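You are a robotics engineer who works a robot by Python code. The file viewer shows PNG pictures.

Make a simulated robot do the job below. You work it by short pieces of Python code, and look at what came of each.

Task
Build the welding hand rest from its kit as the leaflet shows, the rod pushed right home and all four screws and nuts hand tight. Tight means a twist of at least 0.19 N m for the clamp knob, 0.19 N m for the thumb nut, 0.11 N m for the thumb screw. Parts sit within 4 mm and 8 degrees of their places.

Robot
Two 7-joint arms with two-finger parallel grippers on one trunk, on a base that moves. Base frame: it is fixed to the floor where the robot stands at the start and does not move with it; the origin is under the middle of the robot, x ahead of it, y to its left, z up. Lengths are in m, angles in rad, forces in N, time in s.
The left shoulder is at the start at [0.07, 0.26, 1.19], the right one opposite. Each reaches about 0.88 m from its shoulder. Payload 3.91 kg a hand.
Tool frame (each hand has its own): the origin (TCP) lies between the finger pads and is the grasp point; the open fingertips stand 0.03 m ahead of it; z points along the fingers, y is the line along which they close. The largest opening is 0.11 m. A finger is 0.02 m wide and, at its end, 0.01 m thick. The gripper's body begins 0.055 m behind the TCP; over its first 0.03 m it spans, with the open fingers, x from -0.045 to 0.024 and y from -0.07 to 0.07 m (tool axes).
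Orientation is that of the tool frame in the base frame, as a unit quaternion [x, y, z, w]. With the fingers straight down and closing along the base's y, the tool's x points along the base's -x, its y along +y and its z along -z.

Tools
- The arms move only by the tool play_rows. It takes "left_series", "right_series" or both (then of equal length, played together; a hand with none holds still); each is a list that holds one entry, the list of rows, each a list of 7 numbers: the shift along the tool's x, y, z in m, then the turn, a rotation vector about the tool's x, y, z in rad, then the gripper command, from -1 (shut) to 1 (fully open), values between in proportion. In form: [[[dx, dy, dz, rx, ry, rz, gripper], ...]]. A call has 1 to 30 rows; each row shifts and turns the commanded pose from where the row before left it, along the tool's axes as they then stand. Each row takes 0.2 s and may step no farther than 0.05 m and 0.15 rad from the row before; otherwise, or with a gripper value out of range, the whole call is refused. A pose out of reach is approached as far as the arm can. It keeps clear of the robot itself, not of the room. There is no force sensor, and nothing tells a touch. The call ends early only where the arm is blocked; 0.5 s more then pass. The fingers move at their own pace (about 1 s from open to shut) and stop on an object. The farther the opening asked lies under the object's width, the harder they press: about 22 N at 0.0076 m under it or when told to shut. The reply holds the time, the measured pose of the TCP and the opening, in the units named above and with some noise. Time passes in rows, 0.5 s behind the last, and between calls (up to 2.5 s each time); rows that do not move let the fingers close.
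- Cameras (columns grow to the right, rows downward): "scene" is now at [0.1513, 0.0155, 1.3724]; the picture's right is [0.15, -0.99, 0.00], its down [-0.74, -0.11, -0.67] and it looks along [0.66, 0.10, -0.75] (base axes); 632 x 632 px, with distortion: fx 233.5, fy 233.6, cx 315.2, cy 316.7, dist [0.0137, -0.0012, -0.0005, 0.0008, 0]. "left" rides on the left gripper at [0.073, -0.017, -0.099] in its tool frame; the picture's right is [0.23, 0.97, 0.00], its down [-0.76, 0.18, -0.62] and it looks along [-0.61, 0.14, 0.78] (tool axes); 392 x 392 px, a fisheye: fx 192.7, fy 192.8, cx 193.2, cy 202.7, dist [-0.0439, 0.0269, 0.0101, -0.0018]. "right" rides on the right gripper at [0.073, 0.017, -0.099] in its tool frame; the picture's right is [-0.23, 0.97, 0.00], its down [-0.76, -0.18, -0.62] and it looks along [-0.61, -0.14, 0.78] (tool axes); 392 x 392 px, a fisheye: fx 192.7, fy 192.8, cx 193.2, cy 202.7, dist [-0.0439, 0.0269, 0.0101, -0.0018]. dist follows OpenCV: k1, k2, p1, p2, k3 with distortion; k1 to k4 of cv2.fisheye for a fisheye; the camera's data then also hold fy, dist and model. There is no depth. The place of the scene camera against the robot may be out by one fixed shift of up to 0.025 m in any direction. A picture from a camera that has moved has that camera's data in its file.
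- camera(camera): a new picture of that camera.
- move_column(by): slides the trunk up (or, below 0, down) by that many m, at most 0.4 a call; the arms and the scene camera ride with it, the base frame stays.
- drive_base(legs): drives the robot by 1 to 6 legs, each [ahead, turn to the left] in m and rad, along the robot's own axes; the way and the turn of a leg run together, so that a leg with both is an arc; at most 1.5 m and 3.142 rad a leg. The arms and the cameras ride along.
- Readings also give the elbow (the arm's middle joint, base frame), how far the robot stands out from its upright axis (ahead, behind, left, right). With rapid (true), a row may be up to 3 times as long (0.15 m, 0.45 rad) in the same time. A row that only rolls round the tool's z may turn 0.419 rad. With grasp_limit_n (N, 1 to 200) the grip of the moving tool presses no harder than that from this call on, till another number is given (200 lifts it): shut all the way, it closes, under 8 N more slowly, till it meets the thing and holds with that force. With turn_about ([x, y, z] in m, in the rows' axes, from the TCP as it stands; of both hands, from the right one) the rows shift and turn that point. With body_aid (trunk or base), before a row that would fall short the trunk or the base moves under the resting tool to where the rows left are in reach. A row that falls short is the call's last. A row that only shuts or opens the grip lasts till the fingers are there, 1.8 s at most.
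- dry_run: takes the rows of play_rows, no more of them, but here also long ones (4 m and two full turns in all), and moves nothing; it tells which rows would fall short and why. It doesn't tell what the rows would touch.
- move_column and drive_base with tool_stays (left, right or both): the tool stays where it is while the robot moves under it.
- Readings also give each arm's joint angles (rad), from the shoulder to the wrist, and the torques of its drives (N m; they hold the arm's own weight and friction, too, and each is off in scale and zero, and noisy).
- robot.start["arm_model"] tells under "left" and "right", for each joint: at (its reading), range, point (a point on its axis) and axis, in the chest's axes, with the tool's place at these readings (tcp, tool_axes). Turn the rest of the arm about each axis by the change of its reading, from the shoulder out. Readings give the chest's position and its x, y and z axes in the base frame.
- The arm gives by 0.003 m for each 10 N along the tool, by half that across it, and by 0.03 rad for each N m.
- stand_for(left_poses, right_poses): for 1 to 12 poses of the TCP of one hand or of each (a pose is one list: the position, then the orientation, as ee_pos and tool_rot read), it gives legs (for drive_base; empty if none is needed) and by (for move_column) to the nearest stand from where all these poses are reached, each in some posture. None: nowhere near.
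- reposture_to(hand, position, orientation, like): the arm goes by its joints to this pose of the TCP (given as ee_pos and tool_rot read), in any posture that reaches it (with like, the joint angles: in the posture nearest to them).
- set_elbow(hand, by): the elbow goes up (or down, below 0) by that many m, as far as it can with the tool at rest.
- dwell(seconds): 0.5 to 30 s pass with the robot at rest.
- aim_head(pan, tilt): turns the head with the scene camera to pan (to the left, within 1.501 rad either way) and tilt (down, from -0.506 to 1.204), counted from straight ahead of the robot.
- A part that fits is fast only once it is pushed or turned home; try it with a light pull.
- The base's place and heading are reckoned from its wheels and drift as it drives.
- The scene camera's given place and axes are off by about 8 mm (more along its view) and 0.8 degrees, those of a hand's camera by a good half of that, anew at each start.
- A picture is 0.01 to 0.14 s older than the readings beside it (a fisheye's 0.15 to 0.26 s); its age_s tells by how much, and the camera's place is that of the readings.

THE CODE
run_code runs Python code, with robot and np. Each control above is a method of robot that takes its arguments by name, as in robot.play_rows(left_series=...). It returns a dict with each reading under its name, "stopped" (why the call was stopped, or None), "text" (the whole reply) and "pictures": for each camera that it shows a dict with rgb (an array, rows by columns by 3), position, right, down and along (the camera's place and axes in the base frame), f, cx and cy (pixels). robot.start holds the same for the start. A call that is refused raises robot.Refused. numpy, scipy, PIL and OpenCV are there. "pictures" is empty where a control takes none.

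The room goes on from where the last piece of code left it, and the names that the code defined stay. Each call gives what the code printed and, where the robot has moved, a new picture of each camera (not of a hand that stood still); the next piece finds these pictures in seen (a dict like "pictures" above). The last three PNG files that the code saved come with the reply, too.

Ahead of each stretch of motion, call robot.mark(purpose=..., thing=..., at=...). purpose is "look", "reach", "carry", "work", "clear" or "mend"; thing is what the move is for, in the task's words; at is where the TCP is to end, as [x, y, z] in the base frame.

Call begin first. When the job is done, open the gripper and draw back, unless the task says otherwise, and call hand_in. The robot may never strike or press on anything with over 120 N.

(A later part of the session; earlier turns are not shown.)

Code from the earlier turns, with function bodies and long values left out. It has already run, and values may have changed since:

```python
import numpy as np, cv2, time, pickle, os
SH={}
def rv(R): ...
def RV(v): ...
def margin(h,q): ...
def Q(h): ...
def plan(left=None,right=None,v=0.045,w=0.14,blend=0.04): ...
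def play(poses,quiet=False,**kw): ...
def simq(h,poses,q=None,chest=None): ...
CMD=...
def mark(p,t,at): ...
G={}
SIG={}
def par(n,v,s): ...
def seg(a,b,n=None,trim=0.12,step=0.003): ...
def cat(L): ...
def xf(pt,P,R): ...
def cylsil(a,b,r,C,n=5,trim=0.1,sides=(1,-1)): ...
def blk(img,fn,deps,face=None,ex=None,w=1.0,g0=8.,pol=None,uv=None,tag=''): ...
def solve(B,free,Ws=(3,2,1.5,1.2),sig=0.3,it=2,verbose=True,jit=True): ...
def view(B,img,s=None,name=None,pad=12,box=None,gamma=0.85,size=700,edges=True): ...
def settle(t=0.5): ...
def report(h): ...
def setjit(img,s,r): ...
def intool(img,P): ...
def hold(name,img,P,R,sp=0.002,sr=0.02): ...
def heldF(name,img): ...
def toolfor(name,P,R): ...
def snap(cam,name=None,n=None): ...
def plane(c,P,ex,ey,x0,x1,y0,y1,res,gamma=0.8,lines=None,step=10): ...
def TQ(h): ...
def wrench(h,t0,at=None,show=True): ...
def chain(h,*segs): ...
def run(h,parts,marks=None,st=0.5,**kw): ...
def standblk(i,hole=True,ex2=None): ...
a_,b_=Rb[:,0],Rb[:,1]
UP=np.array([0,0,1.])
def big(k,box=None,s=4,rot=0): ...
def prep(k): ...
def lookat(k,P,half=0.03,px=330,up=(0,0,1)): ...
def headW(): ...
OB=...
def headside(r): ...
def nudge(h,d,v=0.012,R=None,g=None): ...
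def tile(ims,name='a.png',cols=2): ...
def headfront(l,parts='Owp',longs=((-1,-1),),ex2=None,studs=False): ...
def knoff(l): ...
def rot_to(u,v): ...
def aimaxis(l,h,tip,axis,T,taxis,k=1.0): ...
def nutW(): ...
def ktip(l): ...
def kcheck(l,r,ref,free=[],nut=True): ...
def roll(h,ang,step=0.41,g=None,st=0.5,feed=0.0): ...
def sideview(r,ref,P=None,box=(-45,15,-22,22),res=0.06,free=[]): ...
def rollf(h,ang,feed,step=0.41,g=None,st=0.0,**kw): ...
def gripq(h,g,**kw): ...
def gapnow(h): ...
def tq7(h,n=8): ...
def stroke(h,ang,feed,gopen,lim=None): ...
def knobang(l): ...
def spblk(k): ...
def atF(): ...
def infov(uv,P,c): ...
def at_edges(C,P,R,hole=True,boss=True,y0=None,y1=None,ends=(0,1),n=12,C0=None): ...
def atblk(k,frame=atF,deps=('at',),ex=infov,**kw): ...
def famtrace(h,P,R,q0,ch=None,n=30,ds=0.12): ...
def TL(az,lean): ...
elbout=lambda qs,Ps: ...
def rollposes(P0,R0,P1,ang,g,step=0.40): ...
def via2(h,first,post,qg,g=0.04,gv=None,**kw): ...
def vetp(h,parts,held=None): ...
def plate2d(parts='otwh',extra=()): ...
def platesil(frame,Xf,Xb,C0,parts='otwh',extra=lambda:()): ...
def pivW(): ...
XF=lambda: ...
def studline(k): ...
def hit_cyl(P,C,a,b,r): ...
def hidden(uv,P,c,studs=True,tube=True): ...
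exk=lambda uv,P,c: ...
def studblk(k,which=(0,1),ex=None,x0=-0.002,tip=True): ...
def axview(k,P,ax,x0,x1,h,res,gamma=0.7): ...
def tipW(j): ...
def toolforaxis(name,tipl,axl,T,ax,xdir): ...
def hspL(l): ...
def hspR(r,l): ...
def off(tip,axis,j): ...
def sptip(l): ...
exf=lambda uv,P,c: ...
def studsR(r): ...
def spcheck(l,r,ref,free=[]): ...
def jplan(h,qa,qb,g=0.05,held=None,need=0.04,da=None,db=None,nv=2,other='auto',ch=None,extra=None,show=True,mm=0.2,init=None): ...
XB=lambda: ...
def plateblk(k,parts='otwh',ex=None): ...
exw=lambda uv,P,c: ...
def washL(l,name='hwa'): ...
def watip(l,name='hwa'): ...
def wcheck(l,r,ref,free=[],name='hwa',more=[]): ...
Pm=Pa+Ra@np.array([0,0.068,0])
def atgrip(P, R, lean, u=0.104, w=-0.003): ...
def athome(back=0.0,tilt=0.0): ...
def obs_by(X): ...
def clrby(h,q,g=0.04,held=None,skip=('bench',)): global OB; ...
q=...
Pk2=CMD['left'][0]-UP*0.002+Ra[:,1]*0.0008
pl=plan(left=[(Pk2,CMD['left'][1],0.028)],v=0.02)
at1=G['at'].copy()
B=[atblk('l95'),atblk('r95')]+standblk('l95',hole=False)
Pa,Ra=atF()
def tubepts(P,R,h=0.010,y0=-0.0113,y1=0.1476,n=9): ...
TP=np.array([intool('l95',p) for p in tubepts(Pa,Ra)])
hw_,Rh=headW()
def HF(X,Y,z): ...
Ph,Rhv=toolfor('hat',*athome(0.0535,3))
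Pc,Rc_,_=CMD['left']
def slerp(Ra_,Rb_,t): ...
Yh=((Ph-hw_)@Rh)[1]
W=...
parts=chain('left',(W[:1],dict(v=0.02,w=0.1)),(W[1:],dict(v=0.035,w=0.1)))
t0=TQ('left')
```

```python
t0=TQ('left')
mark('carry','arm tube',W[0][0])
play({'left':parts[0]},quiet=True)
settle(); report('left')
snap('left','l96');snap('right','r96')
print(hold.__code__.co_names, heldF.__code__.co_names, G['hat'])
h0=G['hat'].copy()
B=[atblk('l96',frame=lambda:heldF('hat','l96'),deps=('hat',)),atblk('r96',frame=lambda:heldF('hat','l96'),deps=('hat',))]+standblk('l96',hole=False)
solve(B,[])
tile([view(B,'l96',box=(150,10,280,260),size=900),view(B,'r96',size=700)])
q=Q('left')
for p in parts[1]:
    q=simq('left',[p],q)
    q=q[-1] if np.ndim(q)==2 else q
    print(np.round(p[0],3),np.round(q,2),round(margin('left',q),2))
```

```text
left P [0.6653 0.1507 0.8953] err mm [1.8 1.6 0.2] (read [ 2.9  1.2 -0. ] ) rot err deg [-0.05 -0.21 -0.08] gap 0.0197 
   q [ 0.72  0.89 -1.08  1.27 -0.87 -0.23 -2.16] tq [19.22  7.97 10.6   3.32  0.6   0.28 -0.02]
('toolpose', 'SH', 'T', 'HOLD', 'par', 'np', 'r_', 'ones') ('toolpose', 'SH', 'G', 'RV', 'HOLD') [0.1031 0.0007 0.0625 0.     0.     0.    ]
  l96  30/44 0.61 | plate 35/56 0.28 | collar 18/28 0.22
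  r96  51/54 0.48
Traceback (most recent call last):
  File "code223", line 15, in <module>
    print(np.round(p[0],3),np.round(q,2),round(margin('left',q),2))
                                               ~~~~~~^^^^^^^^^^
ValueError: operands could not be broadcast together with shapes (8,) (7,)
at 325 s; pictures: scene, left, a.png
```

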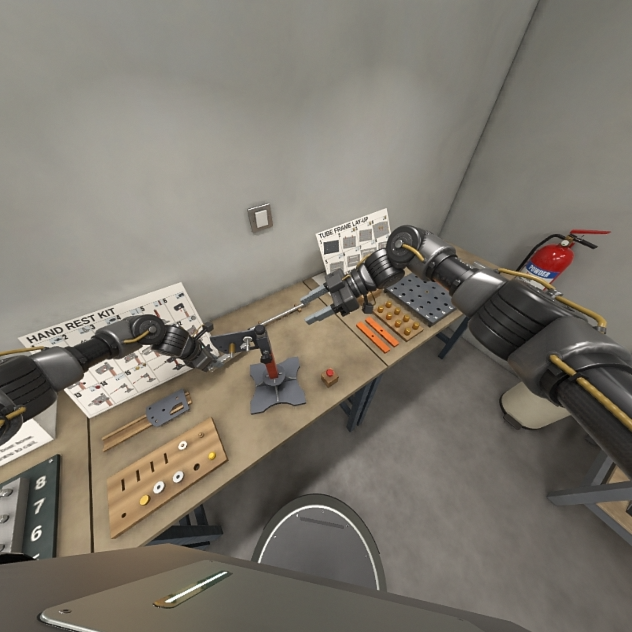

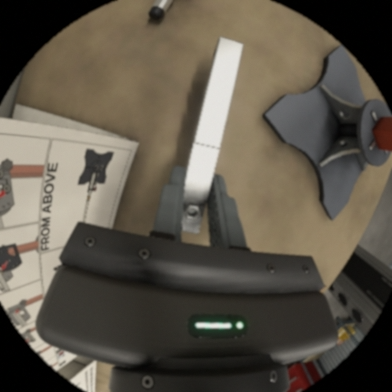

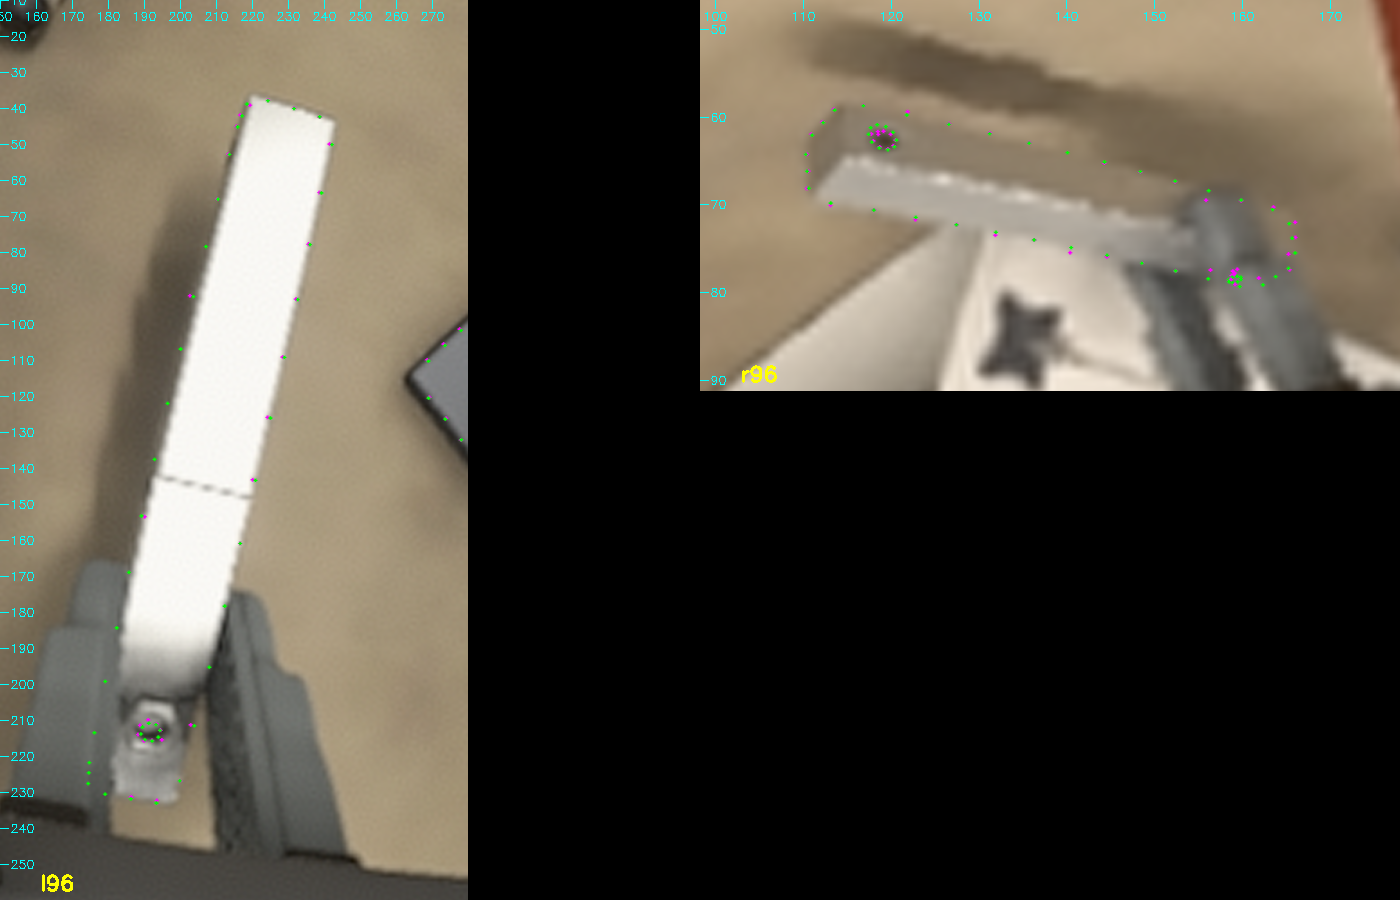

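```python
def trace(h,poses):
    qs=simq(h,poses)
    for p,q in zip(poses,qs): print(np.round(p[0],3),np.round(q,2),round(margin(h,q[:7]),2))
print([j['range'] for j in robot.start['arm_model']['left']['joints']] if 'joints' in robot.start['arm_model']['left'] else robot.start['arm_model']['left'].keys())
W=[(HF(0.105,0.19,1.04),slerp(Rc_,Rhv,0.45),0.0,0.05),(HF(0.085,Yh+0.012,1.178),slerp(Rc_,Rhv,0.9),0.0,0.04),(HF(-0.064,Yh,1.168),Rhv,0.0,0.03),(Ph,Rhv,0.0)]
parts=chain('left',(W,dict(v=0.035,w=0.1)))
trace('left',parts[0])
vetp('left',parts,held=TP)
for p in parts[0]:
    X=(p[1]@TP.T).T+p[0]
    print({k:int(1000*OB[k](X).min()) for k in ('head','col','sp','knob')},end=' ')
```

```text
dict_keys(['at', 'range', 'point', 'axis', 'slides', 'tcp', 'tool_axes'])
Traceback (most recent call last):
  File "code224", line 7, in <module>
    trace('left',parts[0])
    ~~~~~^^^^^^^^^^^^^^^^^
  File "code224", line 3, in trace
    for p,q in zip(poses,qs): print(np.round(p[0],3),np.round(q,2),round(margin(h,q[:7]),2))
                                                                   ~~~~~^^^^^^^^^^^^^^^^^^^
TypeError: type numpy.ndarray doesn't define __round__ method
at 325 s; pictures: none, as the robot has not moved
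```

```python
def trace(h,poses):
    qs=simq(h,poses)
    for p,q in zip(poses,qs): print(np.round(p[0],3),np.round(q,2),round(float(np.min(margin(h,q[:7]))),2))
print(np.array(robot.start['arm_model']['left']['range']))
trace('left',parts[0])
vetp('left',parts,held=TP)
for p in parts[0]:
    X=(p[1]@TP.T).T+p[0]
    print({k:int(1000*OB[k](X).min()) for k in ('head','col','sp','knob')},end=' ')
```

```text
[[-1.1519  2.9671]
 [-0.4014  2.5656]
 [-2.5656  2.5656]
 [ 0.0349  2.5133]
 [-1.4661  1.4661]
 [-2.0071  2.0071]
 [-3.002   3.002 ]]
[0.665 0.149 0.911] [ 0.74  0.91 -1.08  1.3  -0.91 -0.23 -2.15  0.  ] 0.55
[0.668 0.148 0.939] [ 0.78  0.93 -1.07  1.35 -0.98 -0.21 -2.15  0.  ] 0.48
[0.672 0.147 0.973] [ 0.85  0.96 -1.07  1.4  -1.08 -0.19 -2.15  0.  ] 0.39
[0.675 0.146 1.008] [ 0.92  0.98 -1.06  1.43 -1.17 -0.16 -2.16  0.  ] 0.3
[0.676 0.144 1.043] [ 0.99  0.99 -1.05  1.47 -1.26 -0.13 -2.16  0.  ] 0.21
[0.673 0.14  1.077] [ 1.06  1.   -1.04  1.51 -1.35 -0.1  -2.16  0.  ] 0.11
[0.668 0.135 1.112] [ 1.13  1.01 -1.04  1.55 -1.44 -0.06 -2.15  0.  ] 0.03
[0.662 0.13  1.146] [ 1.3   1.03 -1.2   1.6  -1.44  0.03 -2.13  0.  ] 0.03
[0.641 0.127 1.172] [ 1.41  1.06 -1.3   1.71 -1.44  0.09 -2.08  0.  ] 0.03
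[0.607 0.127 1.175] [ 1.4   1.1  -1.28  1.88 -1.43  0.09 -1.98  0.  ] 0.03
[0.572 0.128 1.172] [ 1.37  1.14 -1.27  2.03 -1.42  0.08 -1.88  0.  ] 0.05
[0.537 0.128 1.17 ] [ 1.36  1.18 -1.26  2.18 -1.4   0.06 -1.78  0.  ] 0.06
[0.512 0.129 1.15 ] [ 1.3   1.19 -1.28  2.26 -1.36 -0.   -1.74  0.  ] 0.11
[0.516 0.129 1.126] [ 1.25  1.19 -1.3   2.22 -1.31 -0.05 -1.8   0.  ] 0.16
[0.519 0.129 1.114] [ 1.22  1.18 -1.31  2.19 -1.28 -0.08 -1.83  0.  ] 0.18
15 rows dry ok | end [ 1.22  1.18 -1.31  2.19 -1.28 -0.08 -1.83] min margin 0.03 clr [0.02 0.03 0.03 0.03 0.03 0.04 0.07 0.06 0.05 0.03 0.02 0.02 0.03 0.01 0.01]
{'head': 150, 'col': 146, 'sp': 199, 'knob': 203} {'head': 129, 'col': 143, 'sp': 177, 'knob': 185} {'head': 108, 'col': 138, 'sp': 151, 'knob': 165} {'head': 93, 'col': 133, 'sp': 128, 'knob': 150} {'head': 87, 'col': 125, 'sp': 108, 'knob': 138} {'head': 81, 'col': 113, 'sp': 93, 'knob': 126} {'head': 73, 'col': 99, 'sp': 82, 'knob': 113} {'head': 66, 'col': 84, 'sp': 81, 'knob': 108} {'head': 52, 'col': 57, 'sp': 78, 'knob': 101} {'head': 28, 'col': 27, 'sp': 64, 'knob': 83} {'head': 23, 'col': 21, 'sp': 60, 'knob': 74} {'head': 39, 'col': 20, 'sp': 58, 'knob': 71} {'head': 25, 'col': 37, 'sp': 49, 'knob': 52} {'head': 9, 'col': 34, 'sp': 30, 'knob': 29} {'head': 6, 'col': 32, 'sp': 22, 'knob': 18}
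at 325 s; pictures: scene
```

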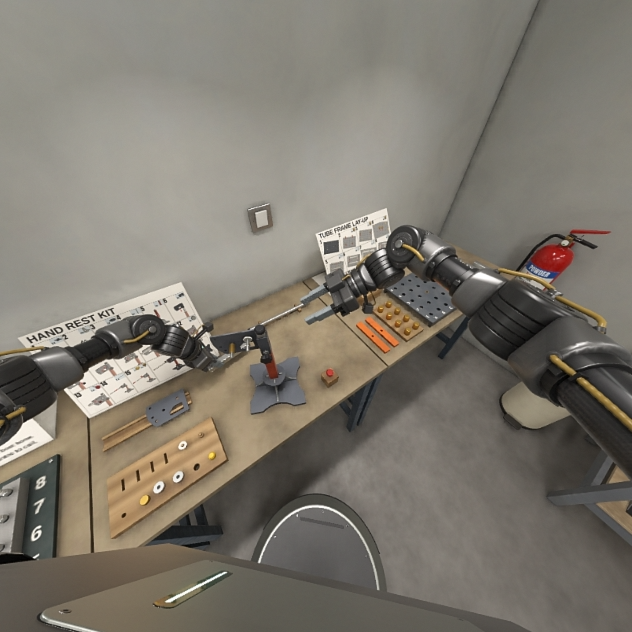

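```python
Ph,Rhv=toolfor('hat',*athome(0.0555,3))
tl=lambda d: RV(-b_*np.radians(d))
print(tl(12)@np.array([0,0,-1.]))
W=[(HF(0.105,0.19,1.04),slerp(Rc_,Rhv,0.45),0.0,0.05),(HF(0.085,Yh+0.015,1.18),tl(12)@slerp(Rc_,Rhv,0.9),0.0,0.04),(HF(-0.068,Yh+0.004,1.170),tl(6)@Rhv,0.0,0.03),(Ph,Rhv,0.0)]
parts=chain('left',(W,dict(v=0.032,w=0.1)))
trace('left',parts[0])
vetp('left',parts,held=TP)
mn=[min(int(1000*OB[k]((p[1]@TP.T).T+p[0]).min()) for k in ('head','col','sp','knob')) for p in parts[0]]; print(mn)
if min(mn[:-3])>=18:
    run('left',parts,{0:('carry','arm tube',Ph)})
    snap('left','l97');snap('right','r97');snap('scene','s97')
    tile([big('l97',(130,0,300,170),5),lookat('r97',tipW(0)[0],0.06,700)])
```

```text
[ 0.2068 -0.0212 -0.9781]
[0.665 0.149 0.909] [ 0.73  0.9  -1.08  1.3  -0.91 -0.23 -2.15  0.  ] 0.56
[0.668 0.148 0.933] [ 0.78  0.93 -1.08  1.34 -0.97 -0.22 -2.15  0.  ] 0.5
[0.671 0.148 0.964] [ 0.83  0.95 -1.07  1.39 -1.05 -0.2  -2.15  0.  ] 0.41
[0.674 0.147 0.995] [ 0.89  0.97 -1.06  1.42 -1.13 -0.17 -2.15  0.  ] 0.33
[0.676 0.146 1.026] [ 0.95  0.99 -1.05  1.46 -1.21 -0.16 -2.16  0.  ] 0.26
[0.675 0.143 1.056] [ 1.    1.01 -1.04  1.52 -1.27 -0.15 -2.16  0.  ] 0.2
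[0.672 0.14  1.087] [ 1.04  1.03 -1.03  1.6  -1.32 -0.15 -2.14  0.  ] 0.15
[0.667 0.136 1.117] [ 1.09  1.06 -1.01  1.68 -1.37 -0.15 -2.13  0.  ] 0.1
[0.662 0.133 1.147] [ 1.14  1.07 -1.    1.75 -1.42 -0.15 -2.12  0.  ] 0.05
[0.645 0.13  1.172] [ 1.21  1.1  -1.04  1.86 -1.44 -0.12 -2.07  0.  ] 0.03
[0.615 0.13  1.177] [ 1.24  1.14 -1.07  1.99 -1.44 -0.1  -1.99  0.  ] 0.03
[0.585 0.131 1.175] [ 1.23  1.17 -1.08  2.1  -1.44 -0.08 -1.9   0.  ] 0.03
[0.554 0.132 1.173] [ 1.23  1.19 -1.09  2.21 -1.44 -0.07 -1.81  0.  ] 0.03
[0.523 0.133 1.17 ] [ 1.22  1.2  -1.09  2.32 -1.44 -0.07 -1.72  0.  ] 0.03
[0.51  0.132 1.146] [ 1.16  1.2  -1.12  2.31 -1.4  -0.08 -1.74  0.  ] 0.07
[0.515 0.13  1.125] [ 1.12  1.18 -1.14  2.23 -1.37 -0.08 -1.8   0.  ] 0.1
[0.517 0.13  1.114] [ 1.1   1.17 -1.15  2.2  -1.35 -0.09 -1.83  0.  ] 0.11
17 rows dry ok | end [ 1.1   1.17 -1.15  2.2  -1.35 -0.09 -1.83] min margin 0.03 clr [0.02 0.03 0.03 0.03 0.03 0.03 0.04 0.06 0.06 0.06 0.04 0.03 0.02 0.03 0.02 0.01 0.01]
[146, 133, 113, 98, 89, 86, 81, 74, 71, 61, 39, 25, 24, 28, 23, 10, 9]
left P [0.5209 0.1286 1.1132] err mm [ 3.9 -0.9 -1.1] (read [ 3.4 -1.4 -0.7] ) rot err deg [-0.07 -0.06 -0.02] gap 0.0197 
   q [ 1.3   1.18 -1.42  2.18 -1.24 -0.07 -1.83] tq [16.42  3.49 11.5   1.22  0.61  0.14  0.  ]
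at 329 s; pictures: scene, left, a.png
```

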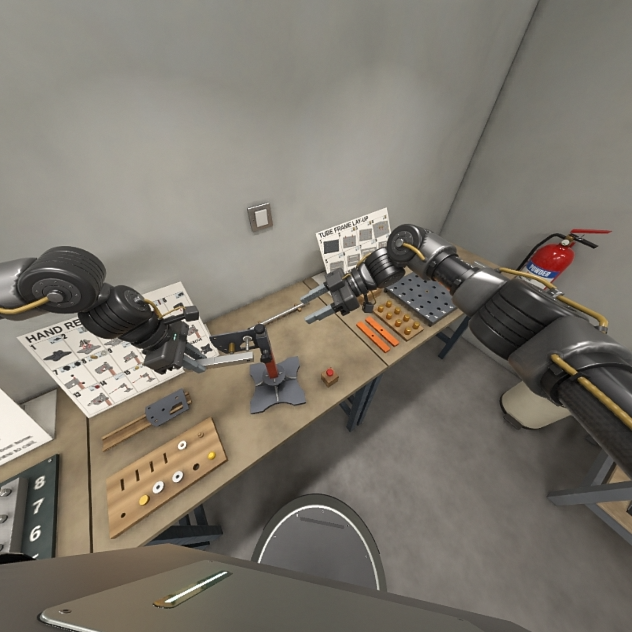

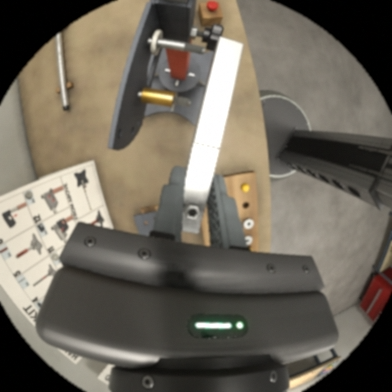

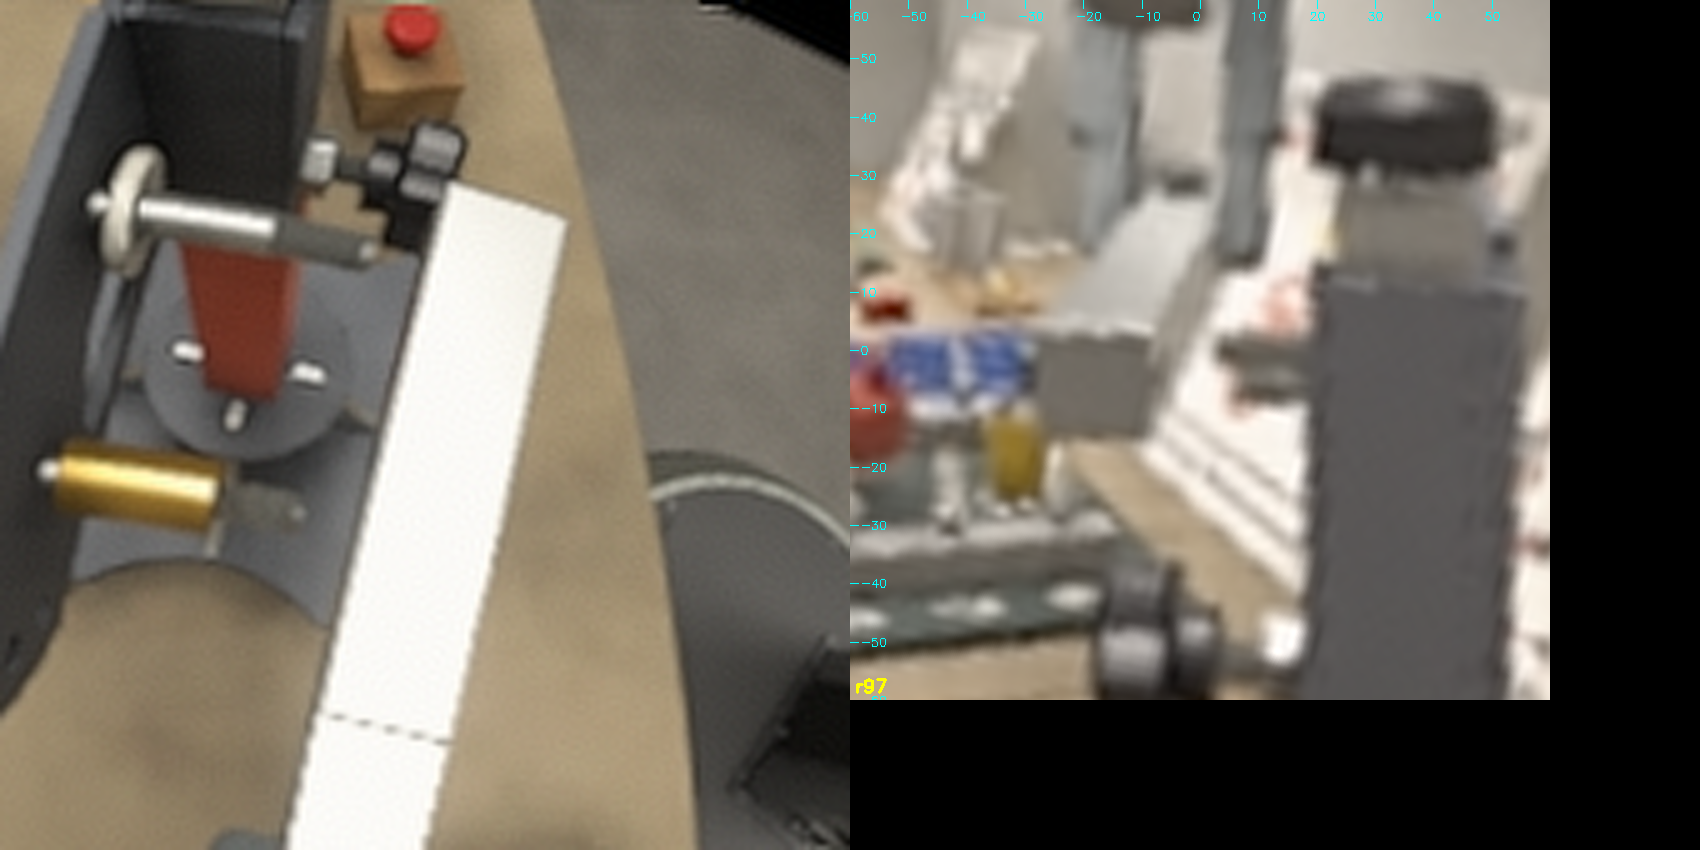

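```python
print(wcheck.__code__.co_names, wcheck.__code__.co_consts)
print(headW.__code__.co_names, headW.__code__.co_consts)
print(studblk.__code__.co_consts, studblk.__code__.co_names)
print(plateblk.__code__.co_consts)
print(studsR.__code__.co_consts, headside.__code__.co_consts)
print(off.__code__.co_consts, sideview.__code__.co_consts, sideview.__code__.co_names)
for k in G:
    if not k[0:2] in ('jl','jr','js') and not k.startswith('j_'): print(k,end=' ')
```

```text
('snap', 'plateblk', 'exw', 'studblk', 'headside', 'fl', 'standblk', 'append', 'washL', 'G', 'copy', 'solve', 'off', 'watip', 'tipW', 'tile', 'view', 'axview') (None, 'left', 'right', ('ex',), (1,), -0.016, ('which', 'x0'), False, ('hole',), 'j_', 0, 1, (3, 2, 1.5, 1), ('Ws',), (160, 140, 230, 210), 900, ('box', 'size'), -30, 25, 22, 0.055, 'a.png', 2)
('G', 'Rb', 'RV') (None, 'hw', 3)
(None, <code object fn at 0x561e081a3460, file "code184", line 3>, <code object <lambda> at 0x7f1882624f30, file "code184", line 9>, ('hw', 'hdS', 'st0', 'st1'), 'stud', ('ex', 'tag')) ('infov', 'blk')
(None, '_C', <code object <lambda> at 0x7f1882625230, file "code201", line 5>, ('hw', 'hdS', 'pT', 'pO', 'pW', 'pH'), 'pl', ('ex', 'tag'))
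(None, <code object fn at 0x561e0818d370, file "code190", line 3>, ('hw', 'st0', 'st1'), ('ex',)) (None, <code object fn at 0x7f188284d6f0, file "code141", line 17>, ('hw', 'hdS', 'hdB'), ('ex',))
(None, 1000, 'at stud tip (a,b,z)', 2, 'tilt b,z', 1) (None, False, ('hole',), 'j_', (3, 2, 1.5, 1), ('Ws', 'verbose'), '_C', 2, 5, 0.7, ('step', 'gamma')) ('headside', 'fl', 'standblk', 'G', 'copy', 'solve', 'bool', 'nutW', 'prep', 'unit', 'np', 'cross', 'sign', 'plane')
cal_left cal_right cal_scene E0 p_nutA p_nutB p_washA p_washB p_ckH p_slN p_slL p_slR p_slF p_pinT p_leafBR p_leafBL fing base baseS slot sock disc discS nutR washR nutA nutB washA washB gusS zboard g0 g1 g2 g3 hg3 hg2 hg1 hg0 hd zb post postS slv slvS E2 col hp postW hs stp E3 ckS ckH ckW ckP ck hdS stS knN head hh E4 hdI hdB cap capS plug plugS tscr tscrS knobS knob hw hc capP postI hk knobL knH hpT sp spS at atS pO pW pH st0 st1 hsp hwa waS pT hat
at 329 s; pictures: none, as the robot has not moved
```

```python
G['atS'][0]=0.0098
def exfing(l):
    # masks tube points hidden by the fingers (u>96 mm) in any camera
    def ex(c,P,*a):
        Pt,Rt=heldF('hat',l); return ((P-Pt)@Rt)[:,1]>0.093
    return ex
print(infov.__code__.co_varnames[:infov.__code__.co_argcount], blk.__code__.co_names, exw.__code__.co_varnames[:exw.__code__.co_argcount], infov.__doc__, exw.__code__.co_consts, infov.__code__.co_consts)
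import dis; dis.dis(exw); dis.dis(infov)
print(G['st0'],G['st1'],G['hw'],SIG['hw'],SIG['hat'],G['hdS'])
```

```text
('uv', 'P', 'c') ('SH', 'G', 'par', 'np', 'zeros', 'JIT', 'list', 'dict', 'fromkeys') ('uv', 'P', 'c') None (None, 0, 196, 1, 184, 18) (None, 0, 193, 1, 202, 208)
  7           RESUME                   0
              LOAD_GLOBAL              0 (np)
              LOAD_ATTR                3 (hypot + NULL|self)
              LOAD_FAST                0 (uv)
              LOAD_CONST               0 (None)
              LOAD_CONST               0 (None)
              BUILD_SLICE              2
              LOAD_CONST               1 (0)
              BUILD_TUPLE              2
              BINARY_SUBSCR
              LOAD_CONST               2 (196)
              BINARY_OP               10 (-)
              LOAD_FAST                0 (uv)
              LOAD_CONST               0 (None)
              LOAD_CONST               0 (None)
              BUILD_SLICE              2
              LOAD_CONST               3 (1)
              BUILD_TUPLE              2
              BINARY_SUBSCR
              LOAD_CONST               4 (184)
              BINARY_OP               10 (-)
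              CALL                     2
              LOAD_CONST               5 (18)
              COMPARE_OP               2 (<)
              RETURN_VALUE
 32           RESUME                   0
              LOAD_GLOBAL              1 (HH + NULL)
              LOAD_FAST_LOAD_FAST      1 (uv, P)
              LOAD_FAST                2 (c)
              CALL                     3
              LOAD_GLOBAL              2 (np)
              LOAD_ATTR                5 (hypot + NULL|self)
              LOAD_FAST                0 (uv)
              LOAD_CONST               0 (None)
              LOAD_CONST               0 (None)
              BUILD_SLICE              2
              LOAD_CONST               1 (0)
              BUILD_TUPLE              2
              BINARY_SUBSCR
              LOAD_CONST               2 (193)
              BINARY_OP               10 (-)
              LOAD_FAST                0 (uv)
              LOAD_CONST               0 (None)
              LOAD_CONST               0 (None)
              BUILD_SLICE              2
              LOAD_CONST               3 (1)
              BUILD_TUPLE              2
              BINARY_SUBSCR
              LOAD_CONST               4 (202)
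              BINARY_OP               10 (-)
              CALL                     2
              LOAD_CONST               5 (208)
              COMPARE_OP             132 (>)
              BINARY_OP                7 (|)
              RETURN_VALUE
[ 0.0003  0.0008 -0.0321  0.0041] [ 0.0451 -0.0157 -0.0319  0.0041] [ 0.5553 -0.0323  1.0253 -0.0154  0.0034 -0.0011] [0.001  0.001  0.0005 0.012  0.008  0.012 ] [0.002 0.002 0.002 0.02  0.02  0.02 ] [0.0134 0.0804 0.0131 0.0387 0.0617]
at 329 s; pictures: none, as the robot has not moved
```

```python
s_=seg(np.zeros(3),np.array([0,0.01,0]),n=3); print(s_)
par('atB',np.array([0.0003]),np.array([0.0004]))   # bloom of the bright top face, in m
def tubeL(l,y1=0.088):
    def fn(c):
        P,R=heldF('hat',l); h=G['atS'][0]; bl=G['atB'][0]; y0=-G['atS'][1]
        E=[seg(np.array([s*(h-0.0004+bl),y0,h]),np.array([s*(h-0.0004+bl),y1,h]),n=14,trim=0.03) for s in(-1,1)]
        E.append(seg(np.array([-h,y0-bl,h]),np.array([h,y0-bl,h]),n=7,trim=0.15))
        return xf(cat(E),P,R)
    return blk(l,fn,('hat','atB'),tag='tube')
def tubeR(r,l,parts='lbrtL'):
    def fn(c):
        P,R=heldF('hat',l); h=G['atS'][0]; y0=-G['atS'][1]; A=lambda *v: np.array(v,float); E=[]
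        if 'l' in parts: E.append(seg(A(-h,y0,-h),A(-h,y0,h),n=6,trim=0.15))
        if 'b' in parts: E.append(seg(A(-h,y0,-h),A(h,y0,-h),n=6,trim=0.15))
        if 'r' in parts: E.append(seg(A(h,y0,-h),A(h,y0,h),n=4,trim=0.2))
        if 't' in parts: E.append(seg(A(-h,y0,h-0.0006),A(h,y0,h-0.0006),n=6,trim=0.15))
        if 'L' in parts:
            E.append(seg(A(-h,y0,h),A(-h,0.085,h),n=8,trim=0.1)); E.append(seg(A(h,y0,-h),A(h,0.085,-h),n=8,trim=0.1))
        return xf(cat(E),P,R)
    return blk(r,fn,('hat','j_'+l),tag='tube')
def L(b): return b if isinstance(b,list) else [b]
l,r='l97','r97'
B=[tubeL(l),tubeR(r,l)]+L(studblk(l,which=(0,),x0=0.002))+L(studblk(l,which=(1,),x0=-0.017))+L(studsR(r))+L(headside(r))+standblk(r,hole=False)
solve(B,[])
tile([view(B,l,box=(130,20,250,160),size=1000),view(B,r,box=None,size=1000)])
```

```text
(array([[0.    , 0.0012, 0.    ],
       [0.    , 0.005 , 0.    ],
       [0.    , 0.0088, 0.    ]]), array([[0., 1., 0.],
       [0., 1., 0.],
       [0., 1., 0.]]))
  l97 tube 35/35 0.45 | stud 16/19 0.68 | stud 18/19 0.43
  r97 tube 37/38 0.34 |  6/6 0.34 |  23/24 0.40 | plate 22/56 0.18 | collar 23/28 0.26
at 329 s; pictures: a.png
```

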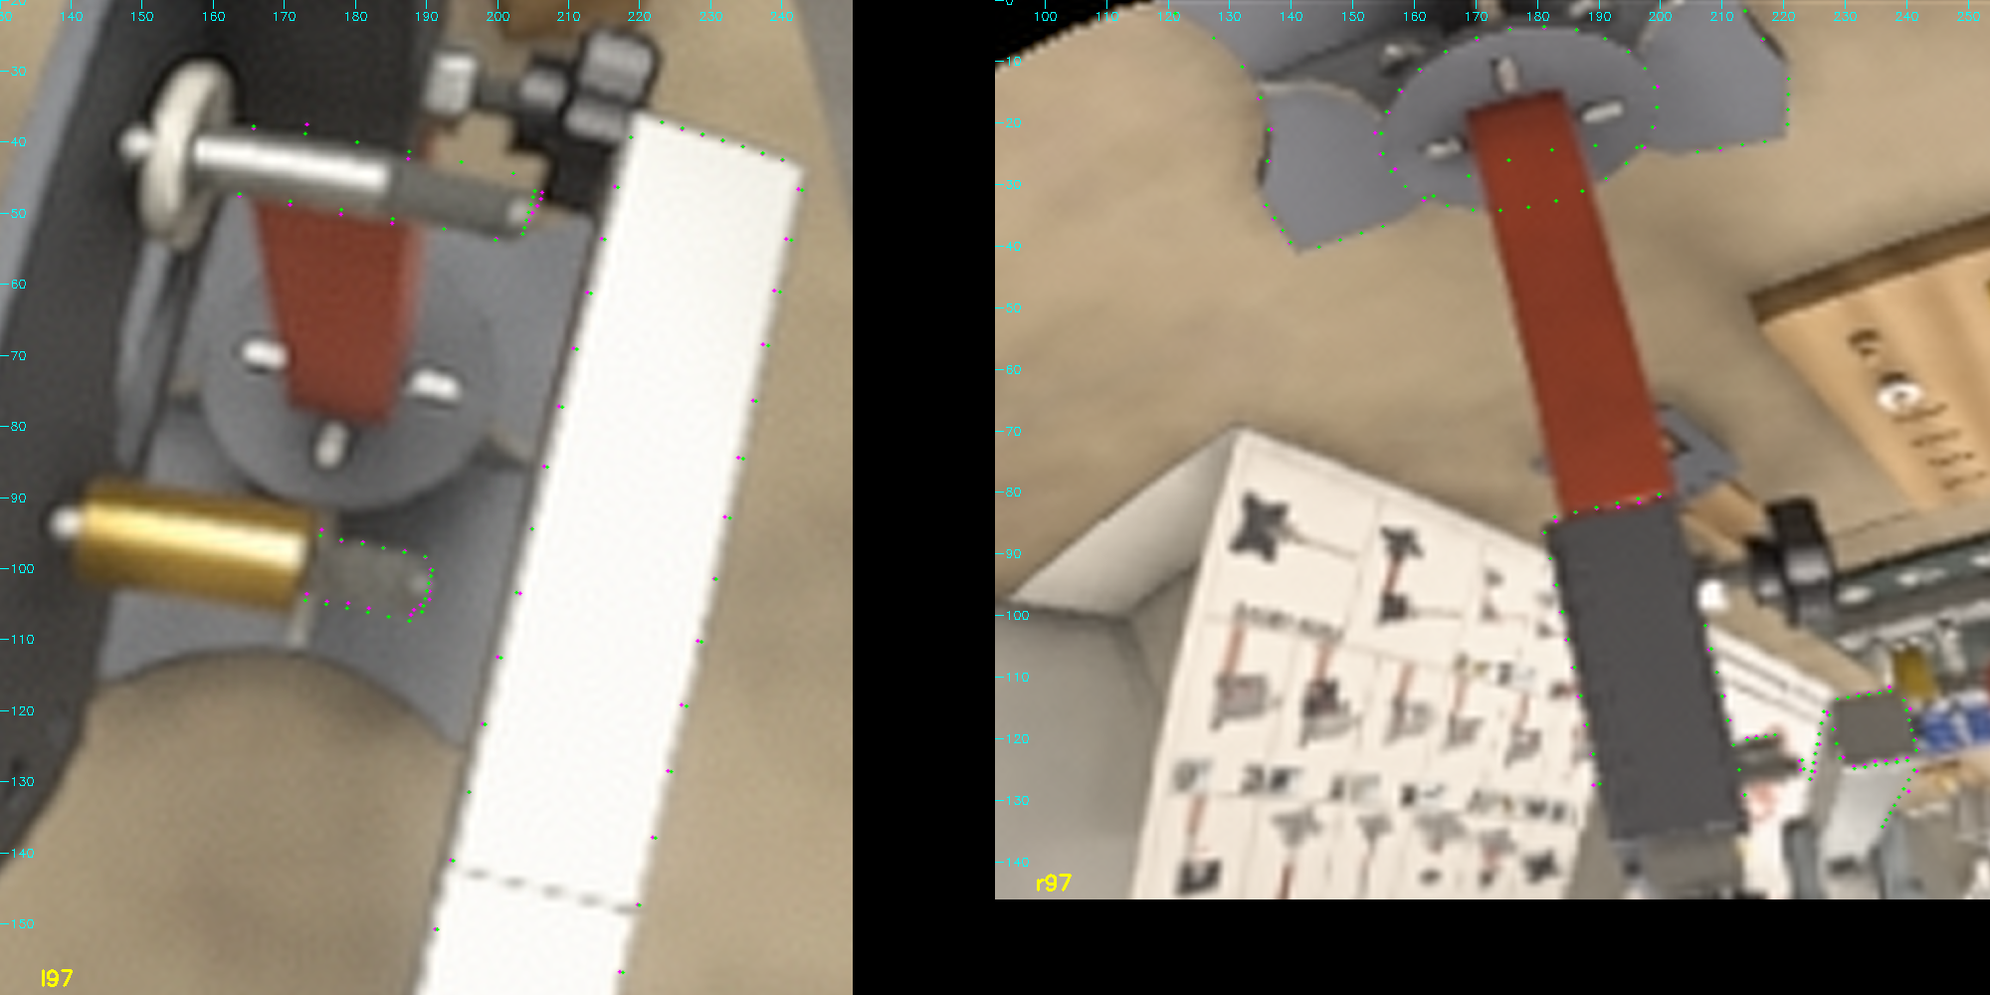

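```python
def spL(l):
    def fn(c):
        t,a=tipW(1); t=t-UP*0.0002
        return cylsil(t+a*0.019,t+a*0.040,0.0061,c['_C'] if '_C' in c else c['position'],n=6)
    return blk(l,fn,('hw','st1'),tag='sp')
def stR(r):
    def fn(c):
        t,a=tipW(0); C=c['_C'] if '_C' in c else c['position']
        E=cylsil(t+a*0.002,t+a*0.014,0.0039,C,n=5); up=E[0][:,2]>np.mean(E[0][:,2])
        return E[0][up],E[1][up]
    return blk(r,fn,('hw','st0'),tag='st')
def tcheck(l,r,free=(),sx=0.002,show=True,parts='lbrtL'):
    B=[tubeL(l),tubeR(r,l,parts),spL(l),stR(r)]+L(studblk(l,which=(0,),x0=sx))+L(studsR(r))+L(headside(r))+standblk(r,hole=False)
    solve(B,list(free))
    P,R=heldF('hat',l)
    o=off(P+R[:,0]*G['atS'][0],R[:,0],0)
    print('tilt about the stud',np.degrees(rv(pivW()[1].T@R)))
    if show: tile([view(B,l,box=(130,20,250,160),size=900),view(B,r,box=(195,100,255,150),size=1000)])
    return B
B=tcheck(l,r,['hat','atB'])
print(G['hat'],G['atB'],G['j_l97'],G['j_r97'])
```

```text
hat        [103.91   1.02  66.69 -12.34 -13.6   -2.15] +- [ 0.15  0.13  0.54 11.23  7.65  4.78]
atB        [0.43] +- [0.06]
  l97 tube 35/35 0.16 | sp 12/12 0.73 | stud 16/19 0.63
  r97 tube 37/38 0.29 | st 4/5 1.12 |  6/6 0.35 |  23/24 0.33 | plate 22/56 0.18 | collar 22/28 0.22
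at stud tip (a,b,z) [-8.3  -2.68 -4.94] tilt b,z [-0.1  -0.62]
tilt about the stud [ 3.6733  0.6205 -0.1173]
[ 0.1039  0.001   0.0667 -0.0123 -0.0136 -0.0021] [0.0004] [-0.001  -0.0006  0.0001 -0.0002  0.0003  0.    ] [-0.0016 -0.0016 -0.001  -0.0012  0.0013  0.0008]
at 329 s; pictures: a.png
```

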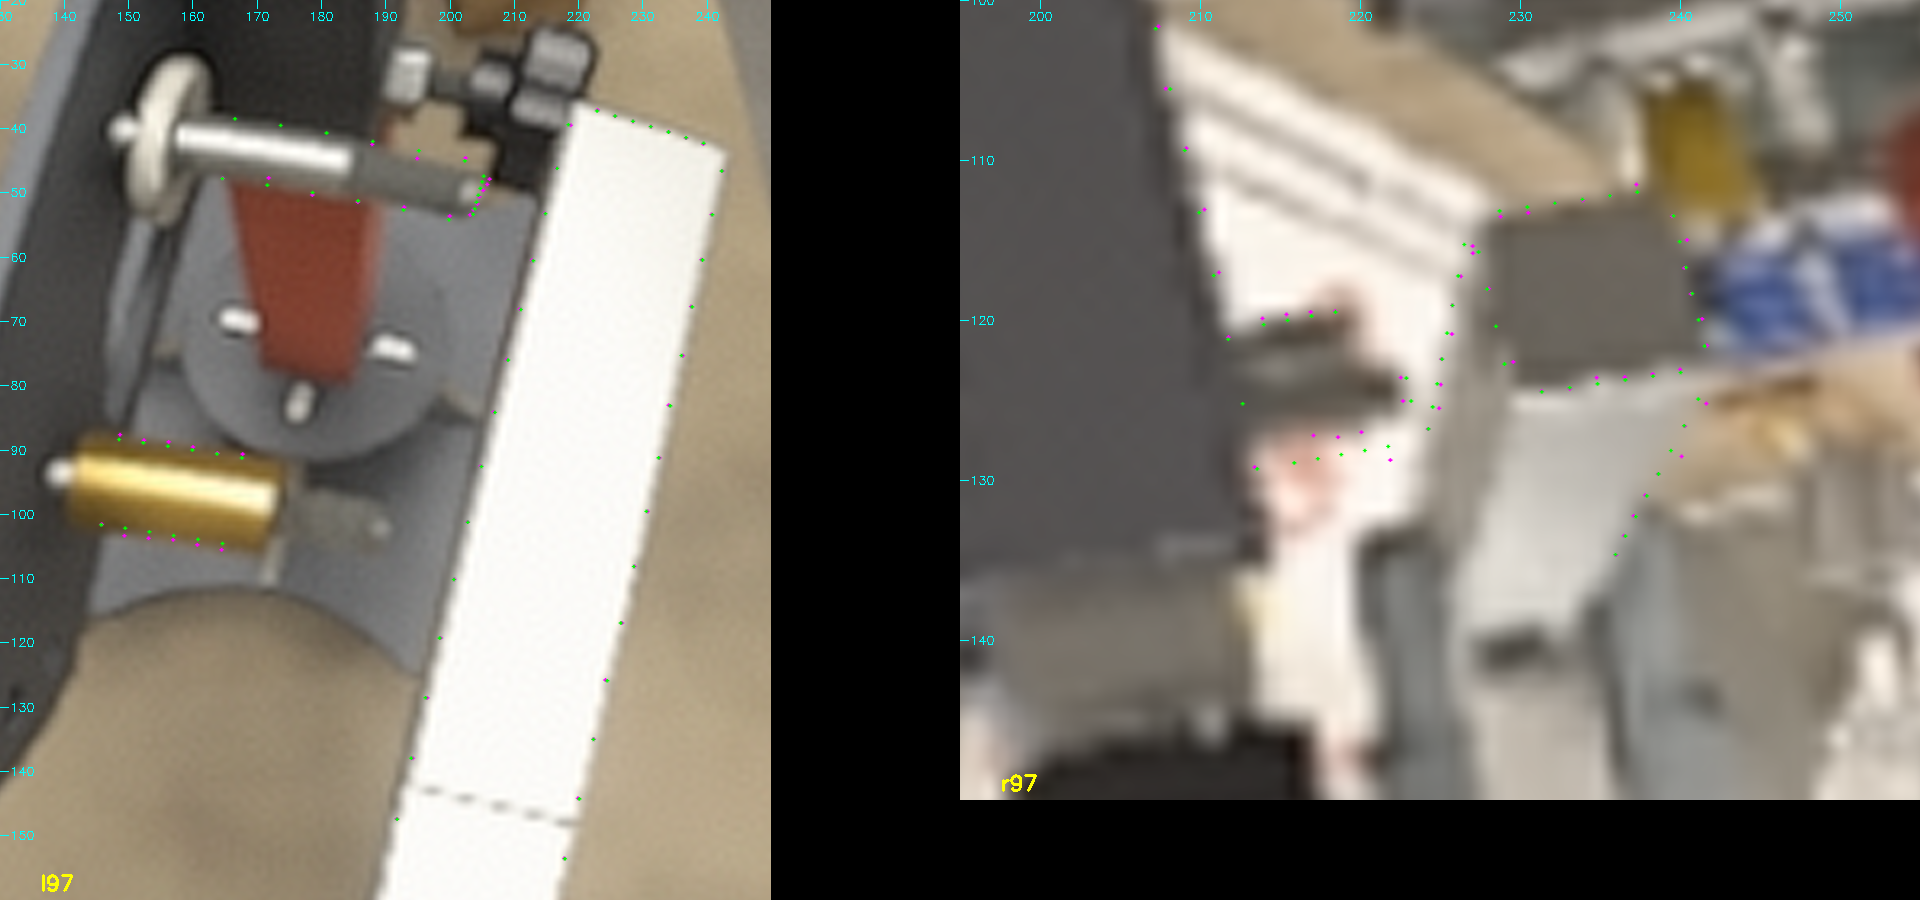

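```python
def rside(r,l,res=0.05):
    t,a=tipW(0); P,R=heldF('hat',l); Rp=pivW()[1]
    c=prep(r) or SH[r]
    i1=plane(SH[r],t,Rp[:,0],Rp[:,2],-8,22,-20,14,res,gamma=1.0,step=2)
    Pe=t+Rp[:,1]*(((P-t)@Rp)[1]-G['atS'][1])
    i2=plane(SH[r],Pe,Rp[:,0],Rp[:,2],-34,6,-20,14,res,gamma=1.0,step=2)
    return [i1,i2]
tile(rside('r97','l97'))
```

```text
at 329 s; pictures: a.png
```

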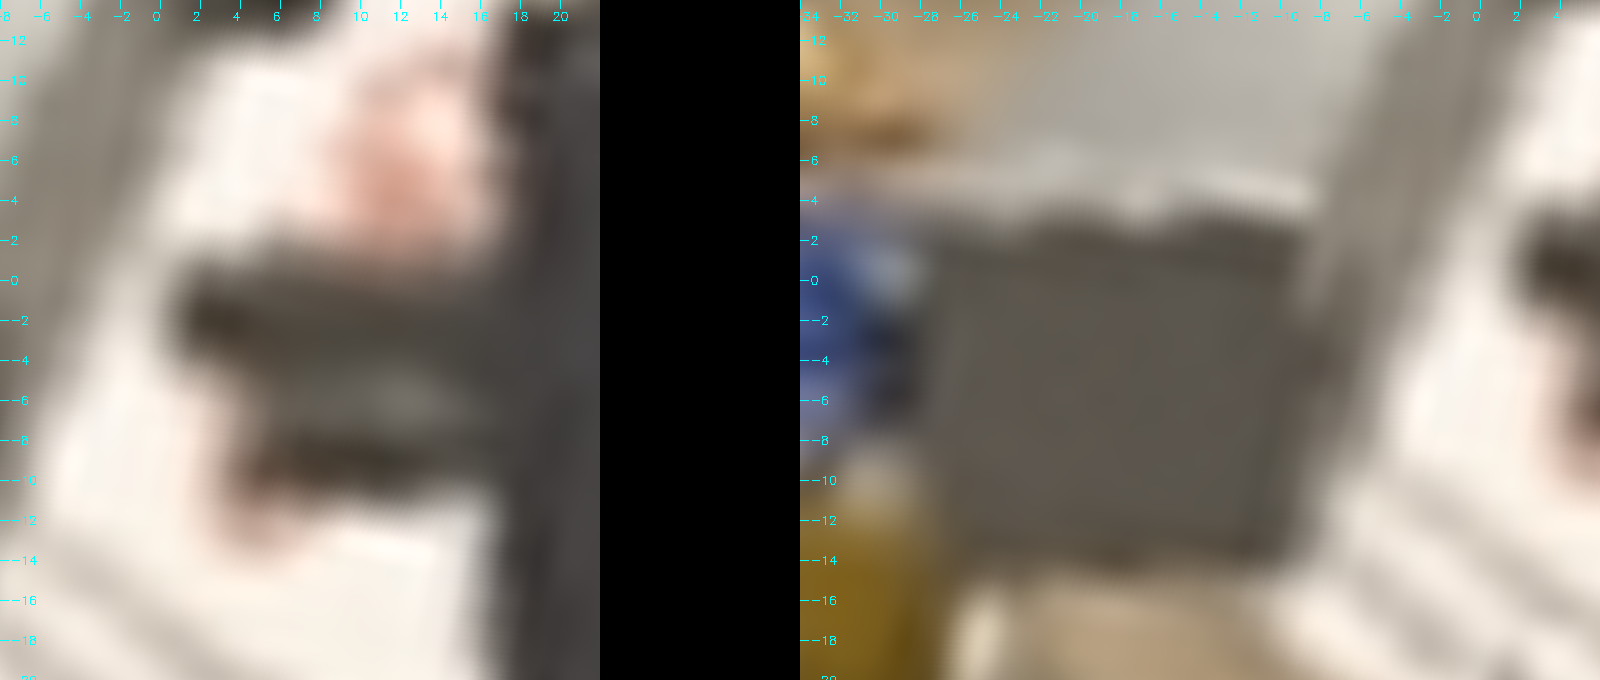

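```python
par('stB',np.array([0.0004]),np.array([0.0003]))
def stR(r,x1=0.014,tip=True,low=True):
    def fn(c):
        C=c['_C'] if '_C' in c else c['position']; bl=G['stB'][0]; out=[]
        t,a=tipW(0)
        E=cylsil(t+a*0.004,t+a*x1,0.004-bl,C,n=7); up=E[0][:,2]>np.mean(E[0][:,2]); out.append((E[0][up],E[1][up]))
        if tip:
            Rp=pivW()[1]; out.append(seg(t+a*bl-Rp[:,2]*0.001,t+a*bl+Rp[:,2]*0.001,n=2,trim=0))
        if low:
            t,a=tipW(1)
            E=cylsil(t+a*0.006,t+a*0.014,0.004-bl,C,n=5); up=E[0][:,2]<np.mean(E[0][:,2]); out.append((E[0][up],E[1][up]))
        return cat(out)
    return blk(r,fn,('hw','st0','st1','stB'),tag='st')
def tcheck(l,r,free=(),sx=0.002,show=True,parts='lbrtL',tip=True):
    setjit(r,0.003,0.003); setjit(l,0.003,0.003)
    B=[tubeL(l),tubeR(r,l,parts),spL(l),stR(r,tip=tip)]+L(studblk(l,which=(0,),x0=sx,tip=tip))
    solve(B,list(free))
    P,R=heldF('hat',l)
    o=off(P+R[:,0]*G['atS'][0],R[:,0],0)
    print('tilt about the stud',np.degrees(rv(pivW()[1].T@R)))
    if show: tile([view(B,l,box=(130,20,250,160),size=700),view(B,r,box=(195,100,255,150),size=700)]+rside(r,l,0.07))
    return B
G['hat']=h0.copy(); G['j_r97'][2]+=0.002
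B=tcheck(l,r,['hat','atB'])
print(G['hat'],G['atB'],G['j_l97'],G['j_r97'])
```

```text
hat        [103.57   0.64  65.06   1.83  -8.21   1.38] +- [ 0.17  0.17  0.69 13.08  9.19  5.15]
atB        [0.37] +- [0.07]
  l97 tube 35/35 0.16 | sp 12/12 0.74 | stud 16/19 0.59
  r97 tube 36/38 0.27 | st 14/14 0.35
at stud tip (a,b,z) [-7.8  -1.86 -3.47] tilt b,z [-0.02  0.24]
tilt about the stud [ 3.3854 -0.2372 -0.009 ]
[ 0.1036  0.0006  0.0651  0.0018 -0.0082  0.0014] [0.0004] [-0.0009 -0.0006  0.0001  0.0001 -0.0001  0.0008] [-0.0011 -0.003   0.0011 -0.0019  0.0005 -0.    ]
at 329 s; pictures: a.png
```

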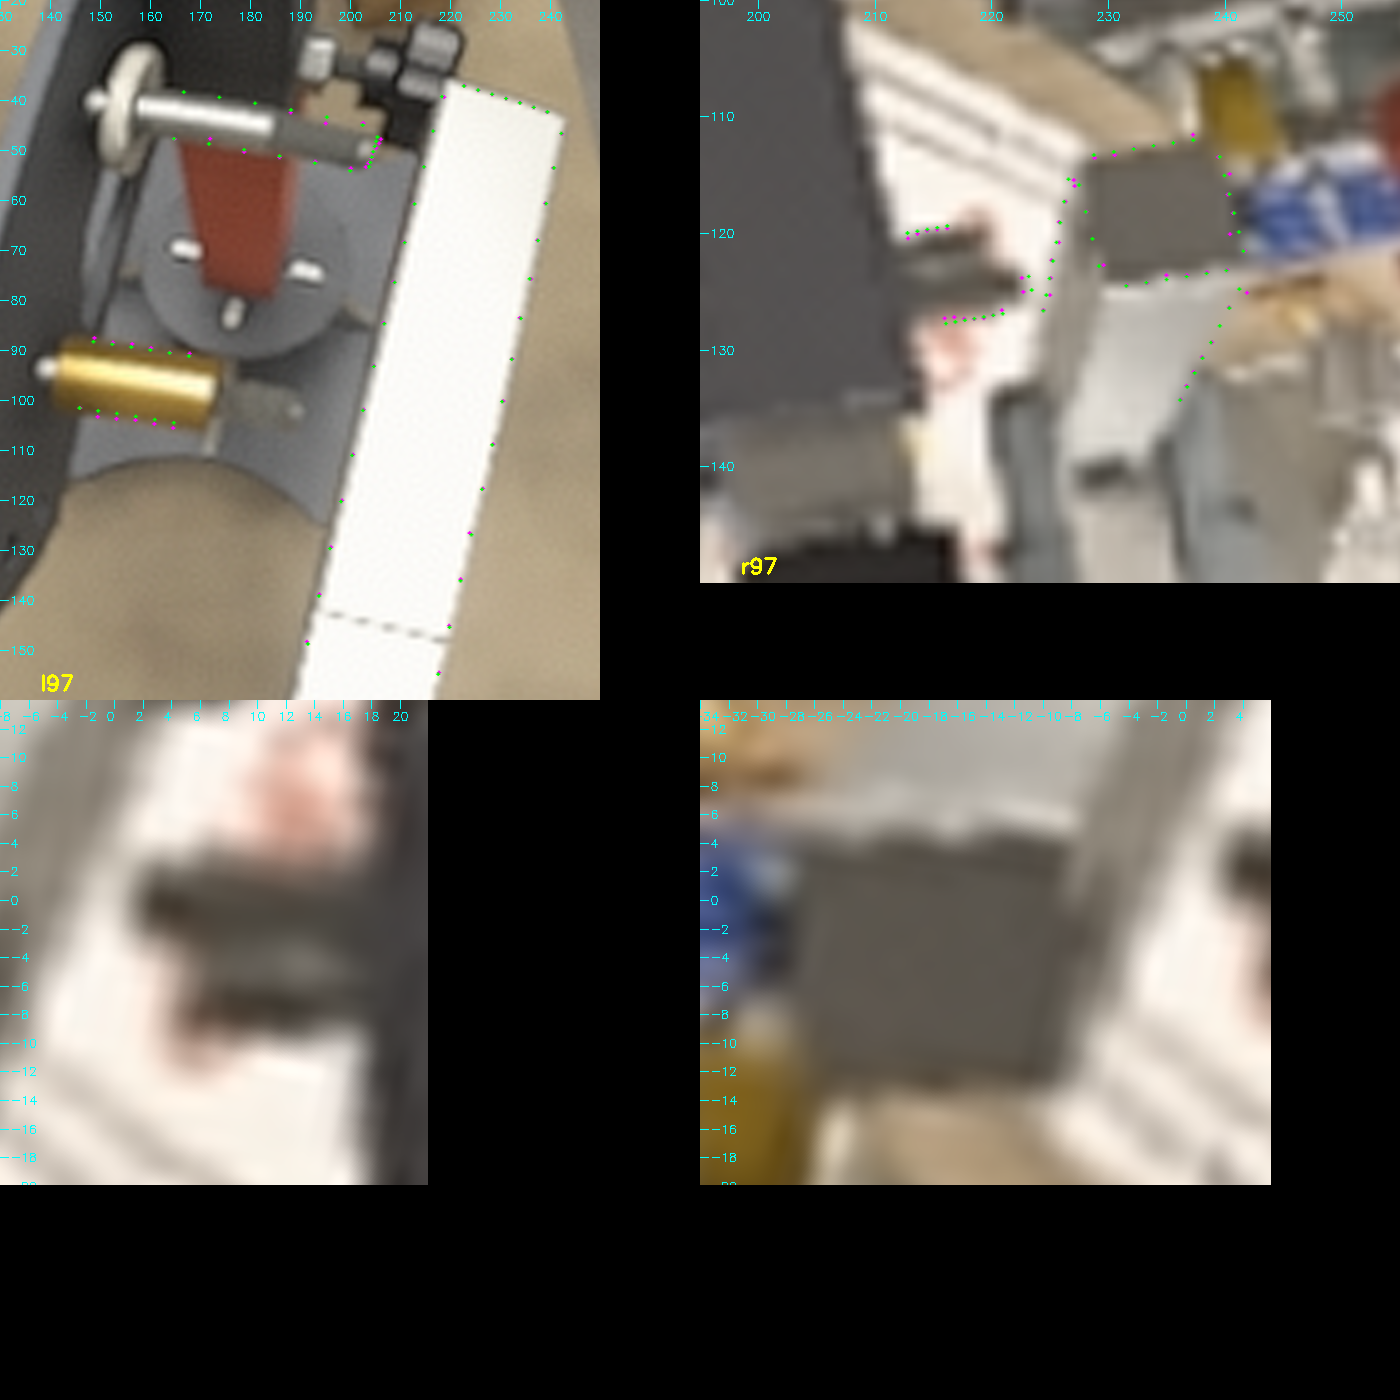

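```python
Rp=pivW()[1]
d=Rp@np.array([0.0048,0.0018,0.0033])
mark('carry','arm tube',CMD['left'][0]+d)
nudge('left',d,v=0.01)
settle()
snap('left','l98');snap('right','r98')
G['j_r98']=G['j_r97'].copy() if prep('r98') or True else 0
B=tcheck('l98','r98',[])
print(G['j_l98'],G['j_r98'])
```

```text
left P [0.5248 0.1297 1.118 ] err mm [ 2.9 -1.2  0.4] (read [ 3.9 -0.6 -0.8] ) rot err deg [ 0.02 -0.16 -0.11] gap 0.0197 
   q [ 1.31  1.19 -1.41  2.17 -1.25 -0.05 -1.84] tq [16.33  3.59 11.73  1.33  0.67  0.2  -0.02]
Traceback (most recent call last):
  File "code233", line 8, in <module>
    B=tcheck('l98','r98',[])
  File "code232", line 17, in tcheck
    solve(B,list(free))
    ~~~~~^^^^^^^^^^^^^^
KeyError: 'j_r98'
at 331 s; pictures: scene, left
```

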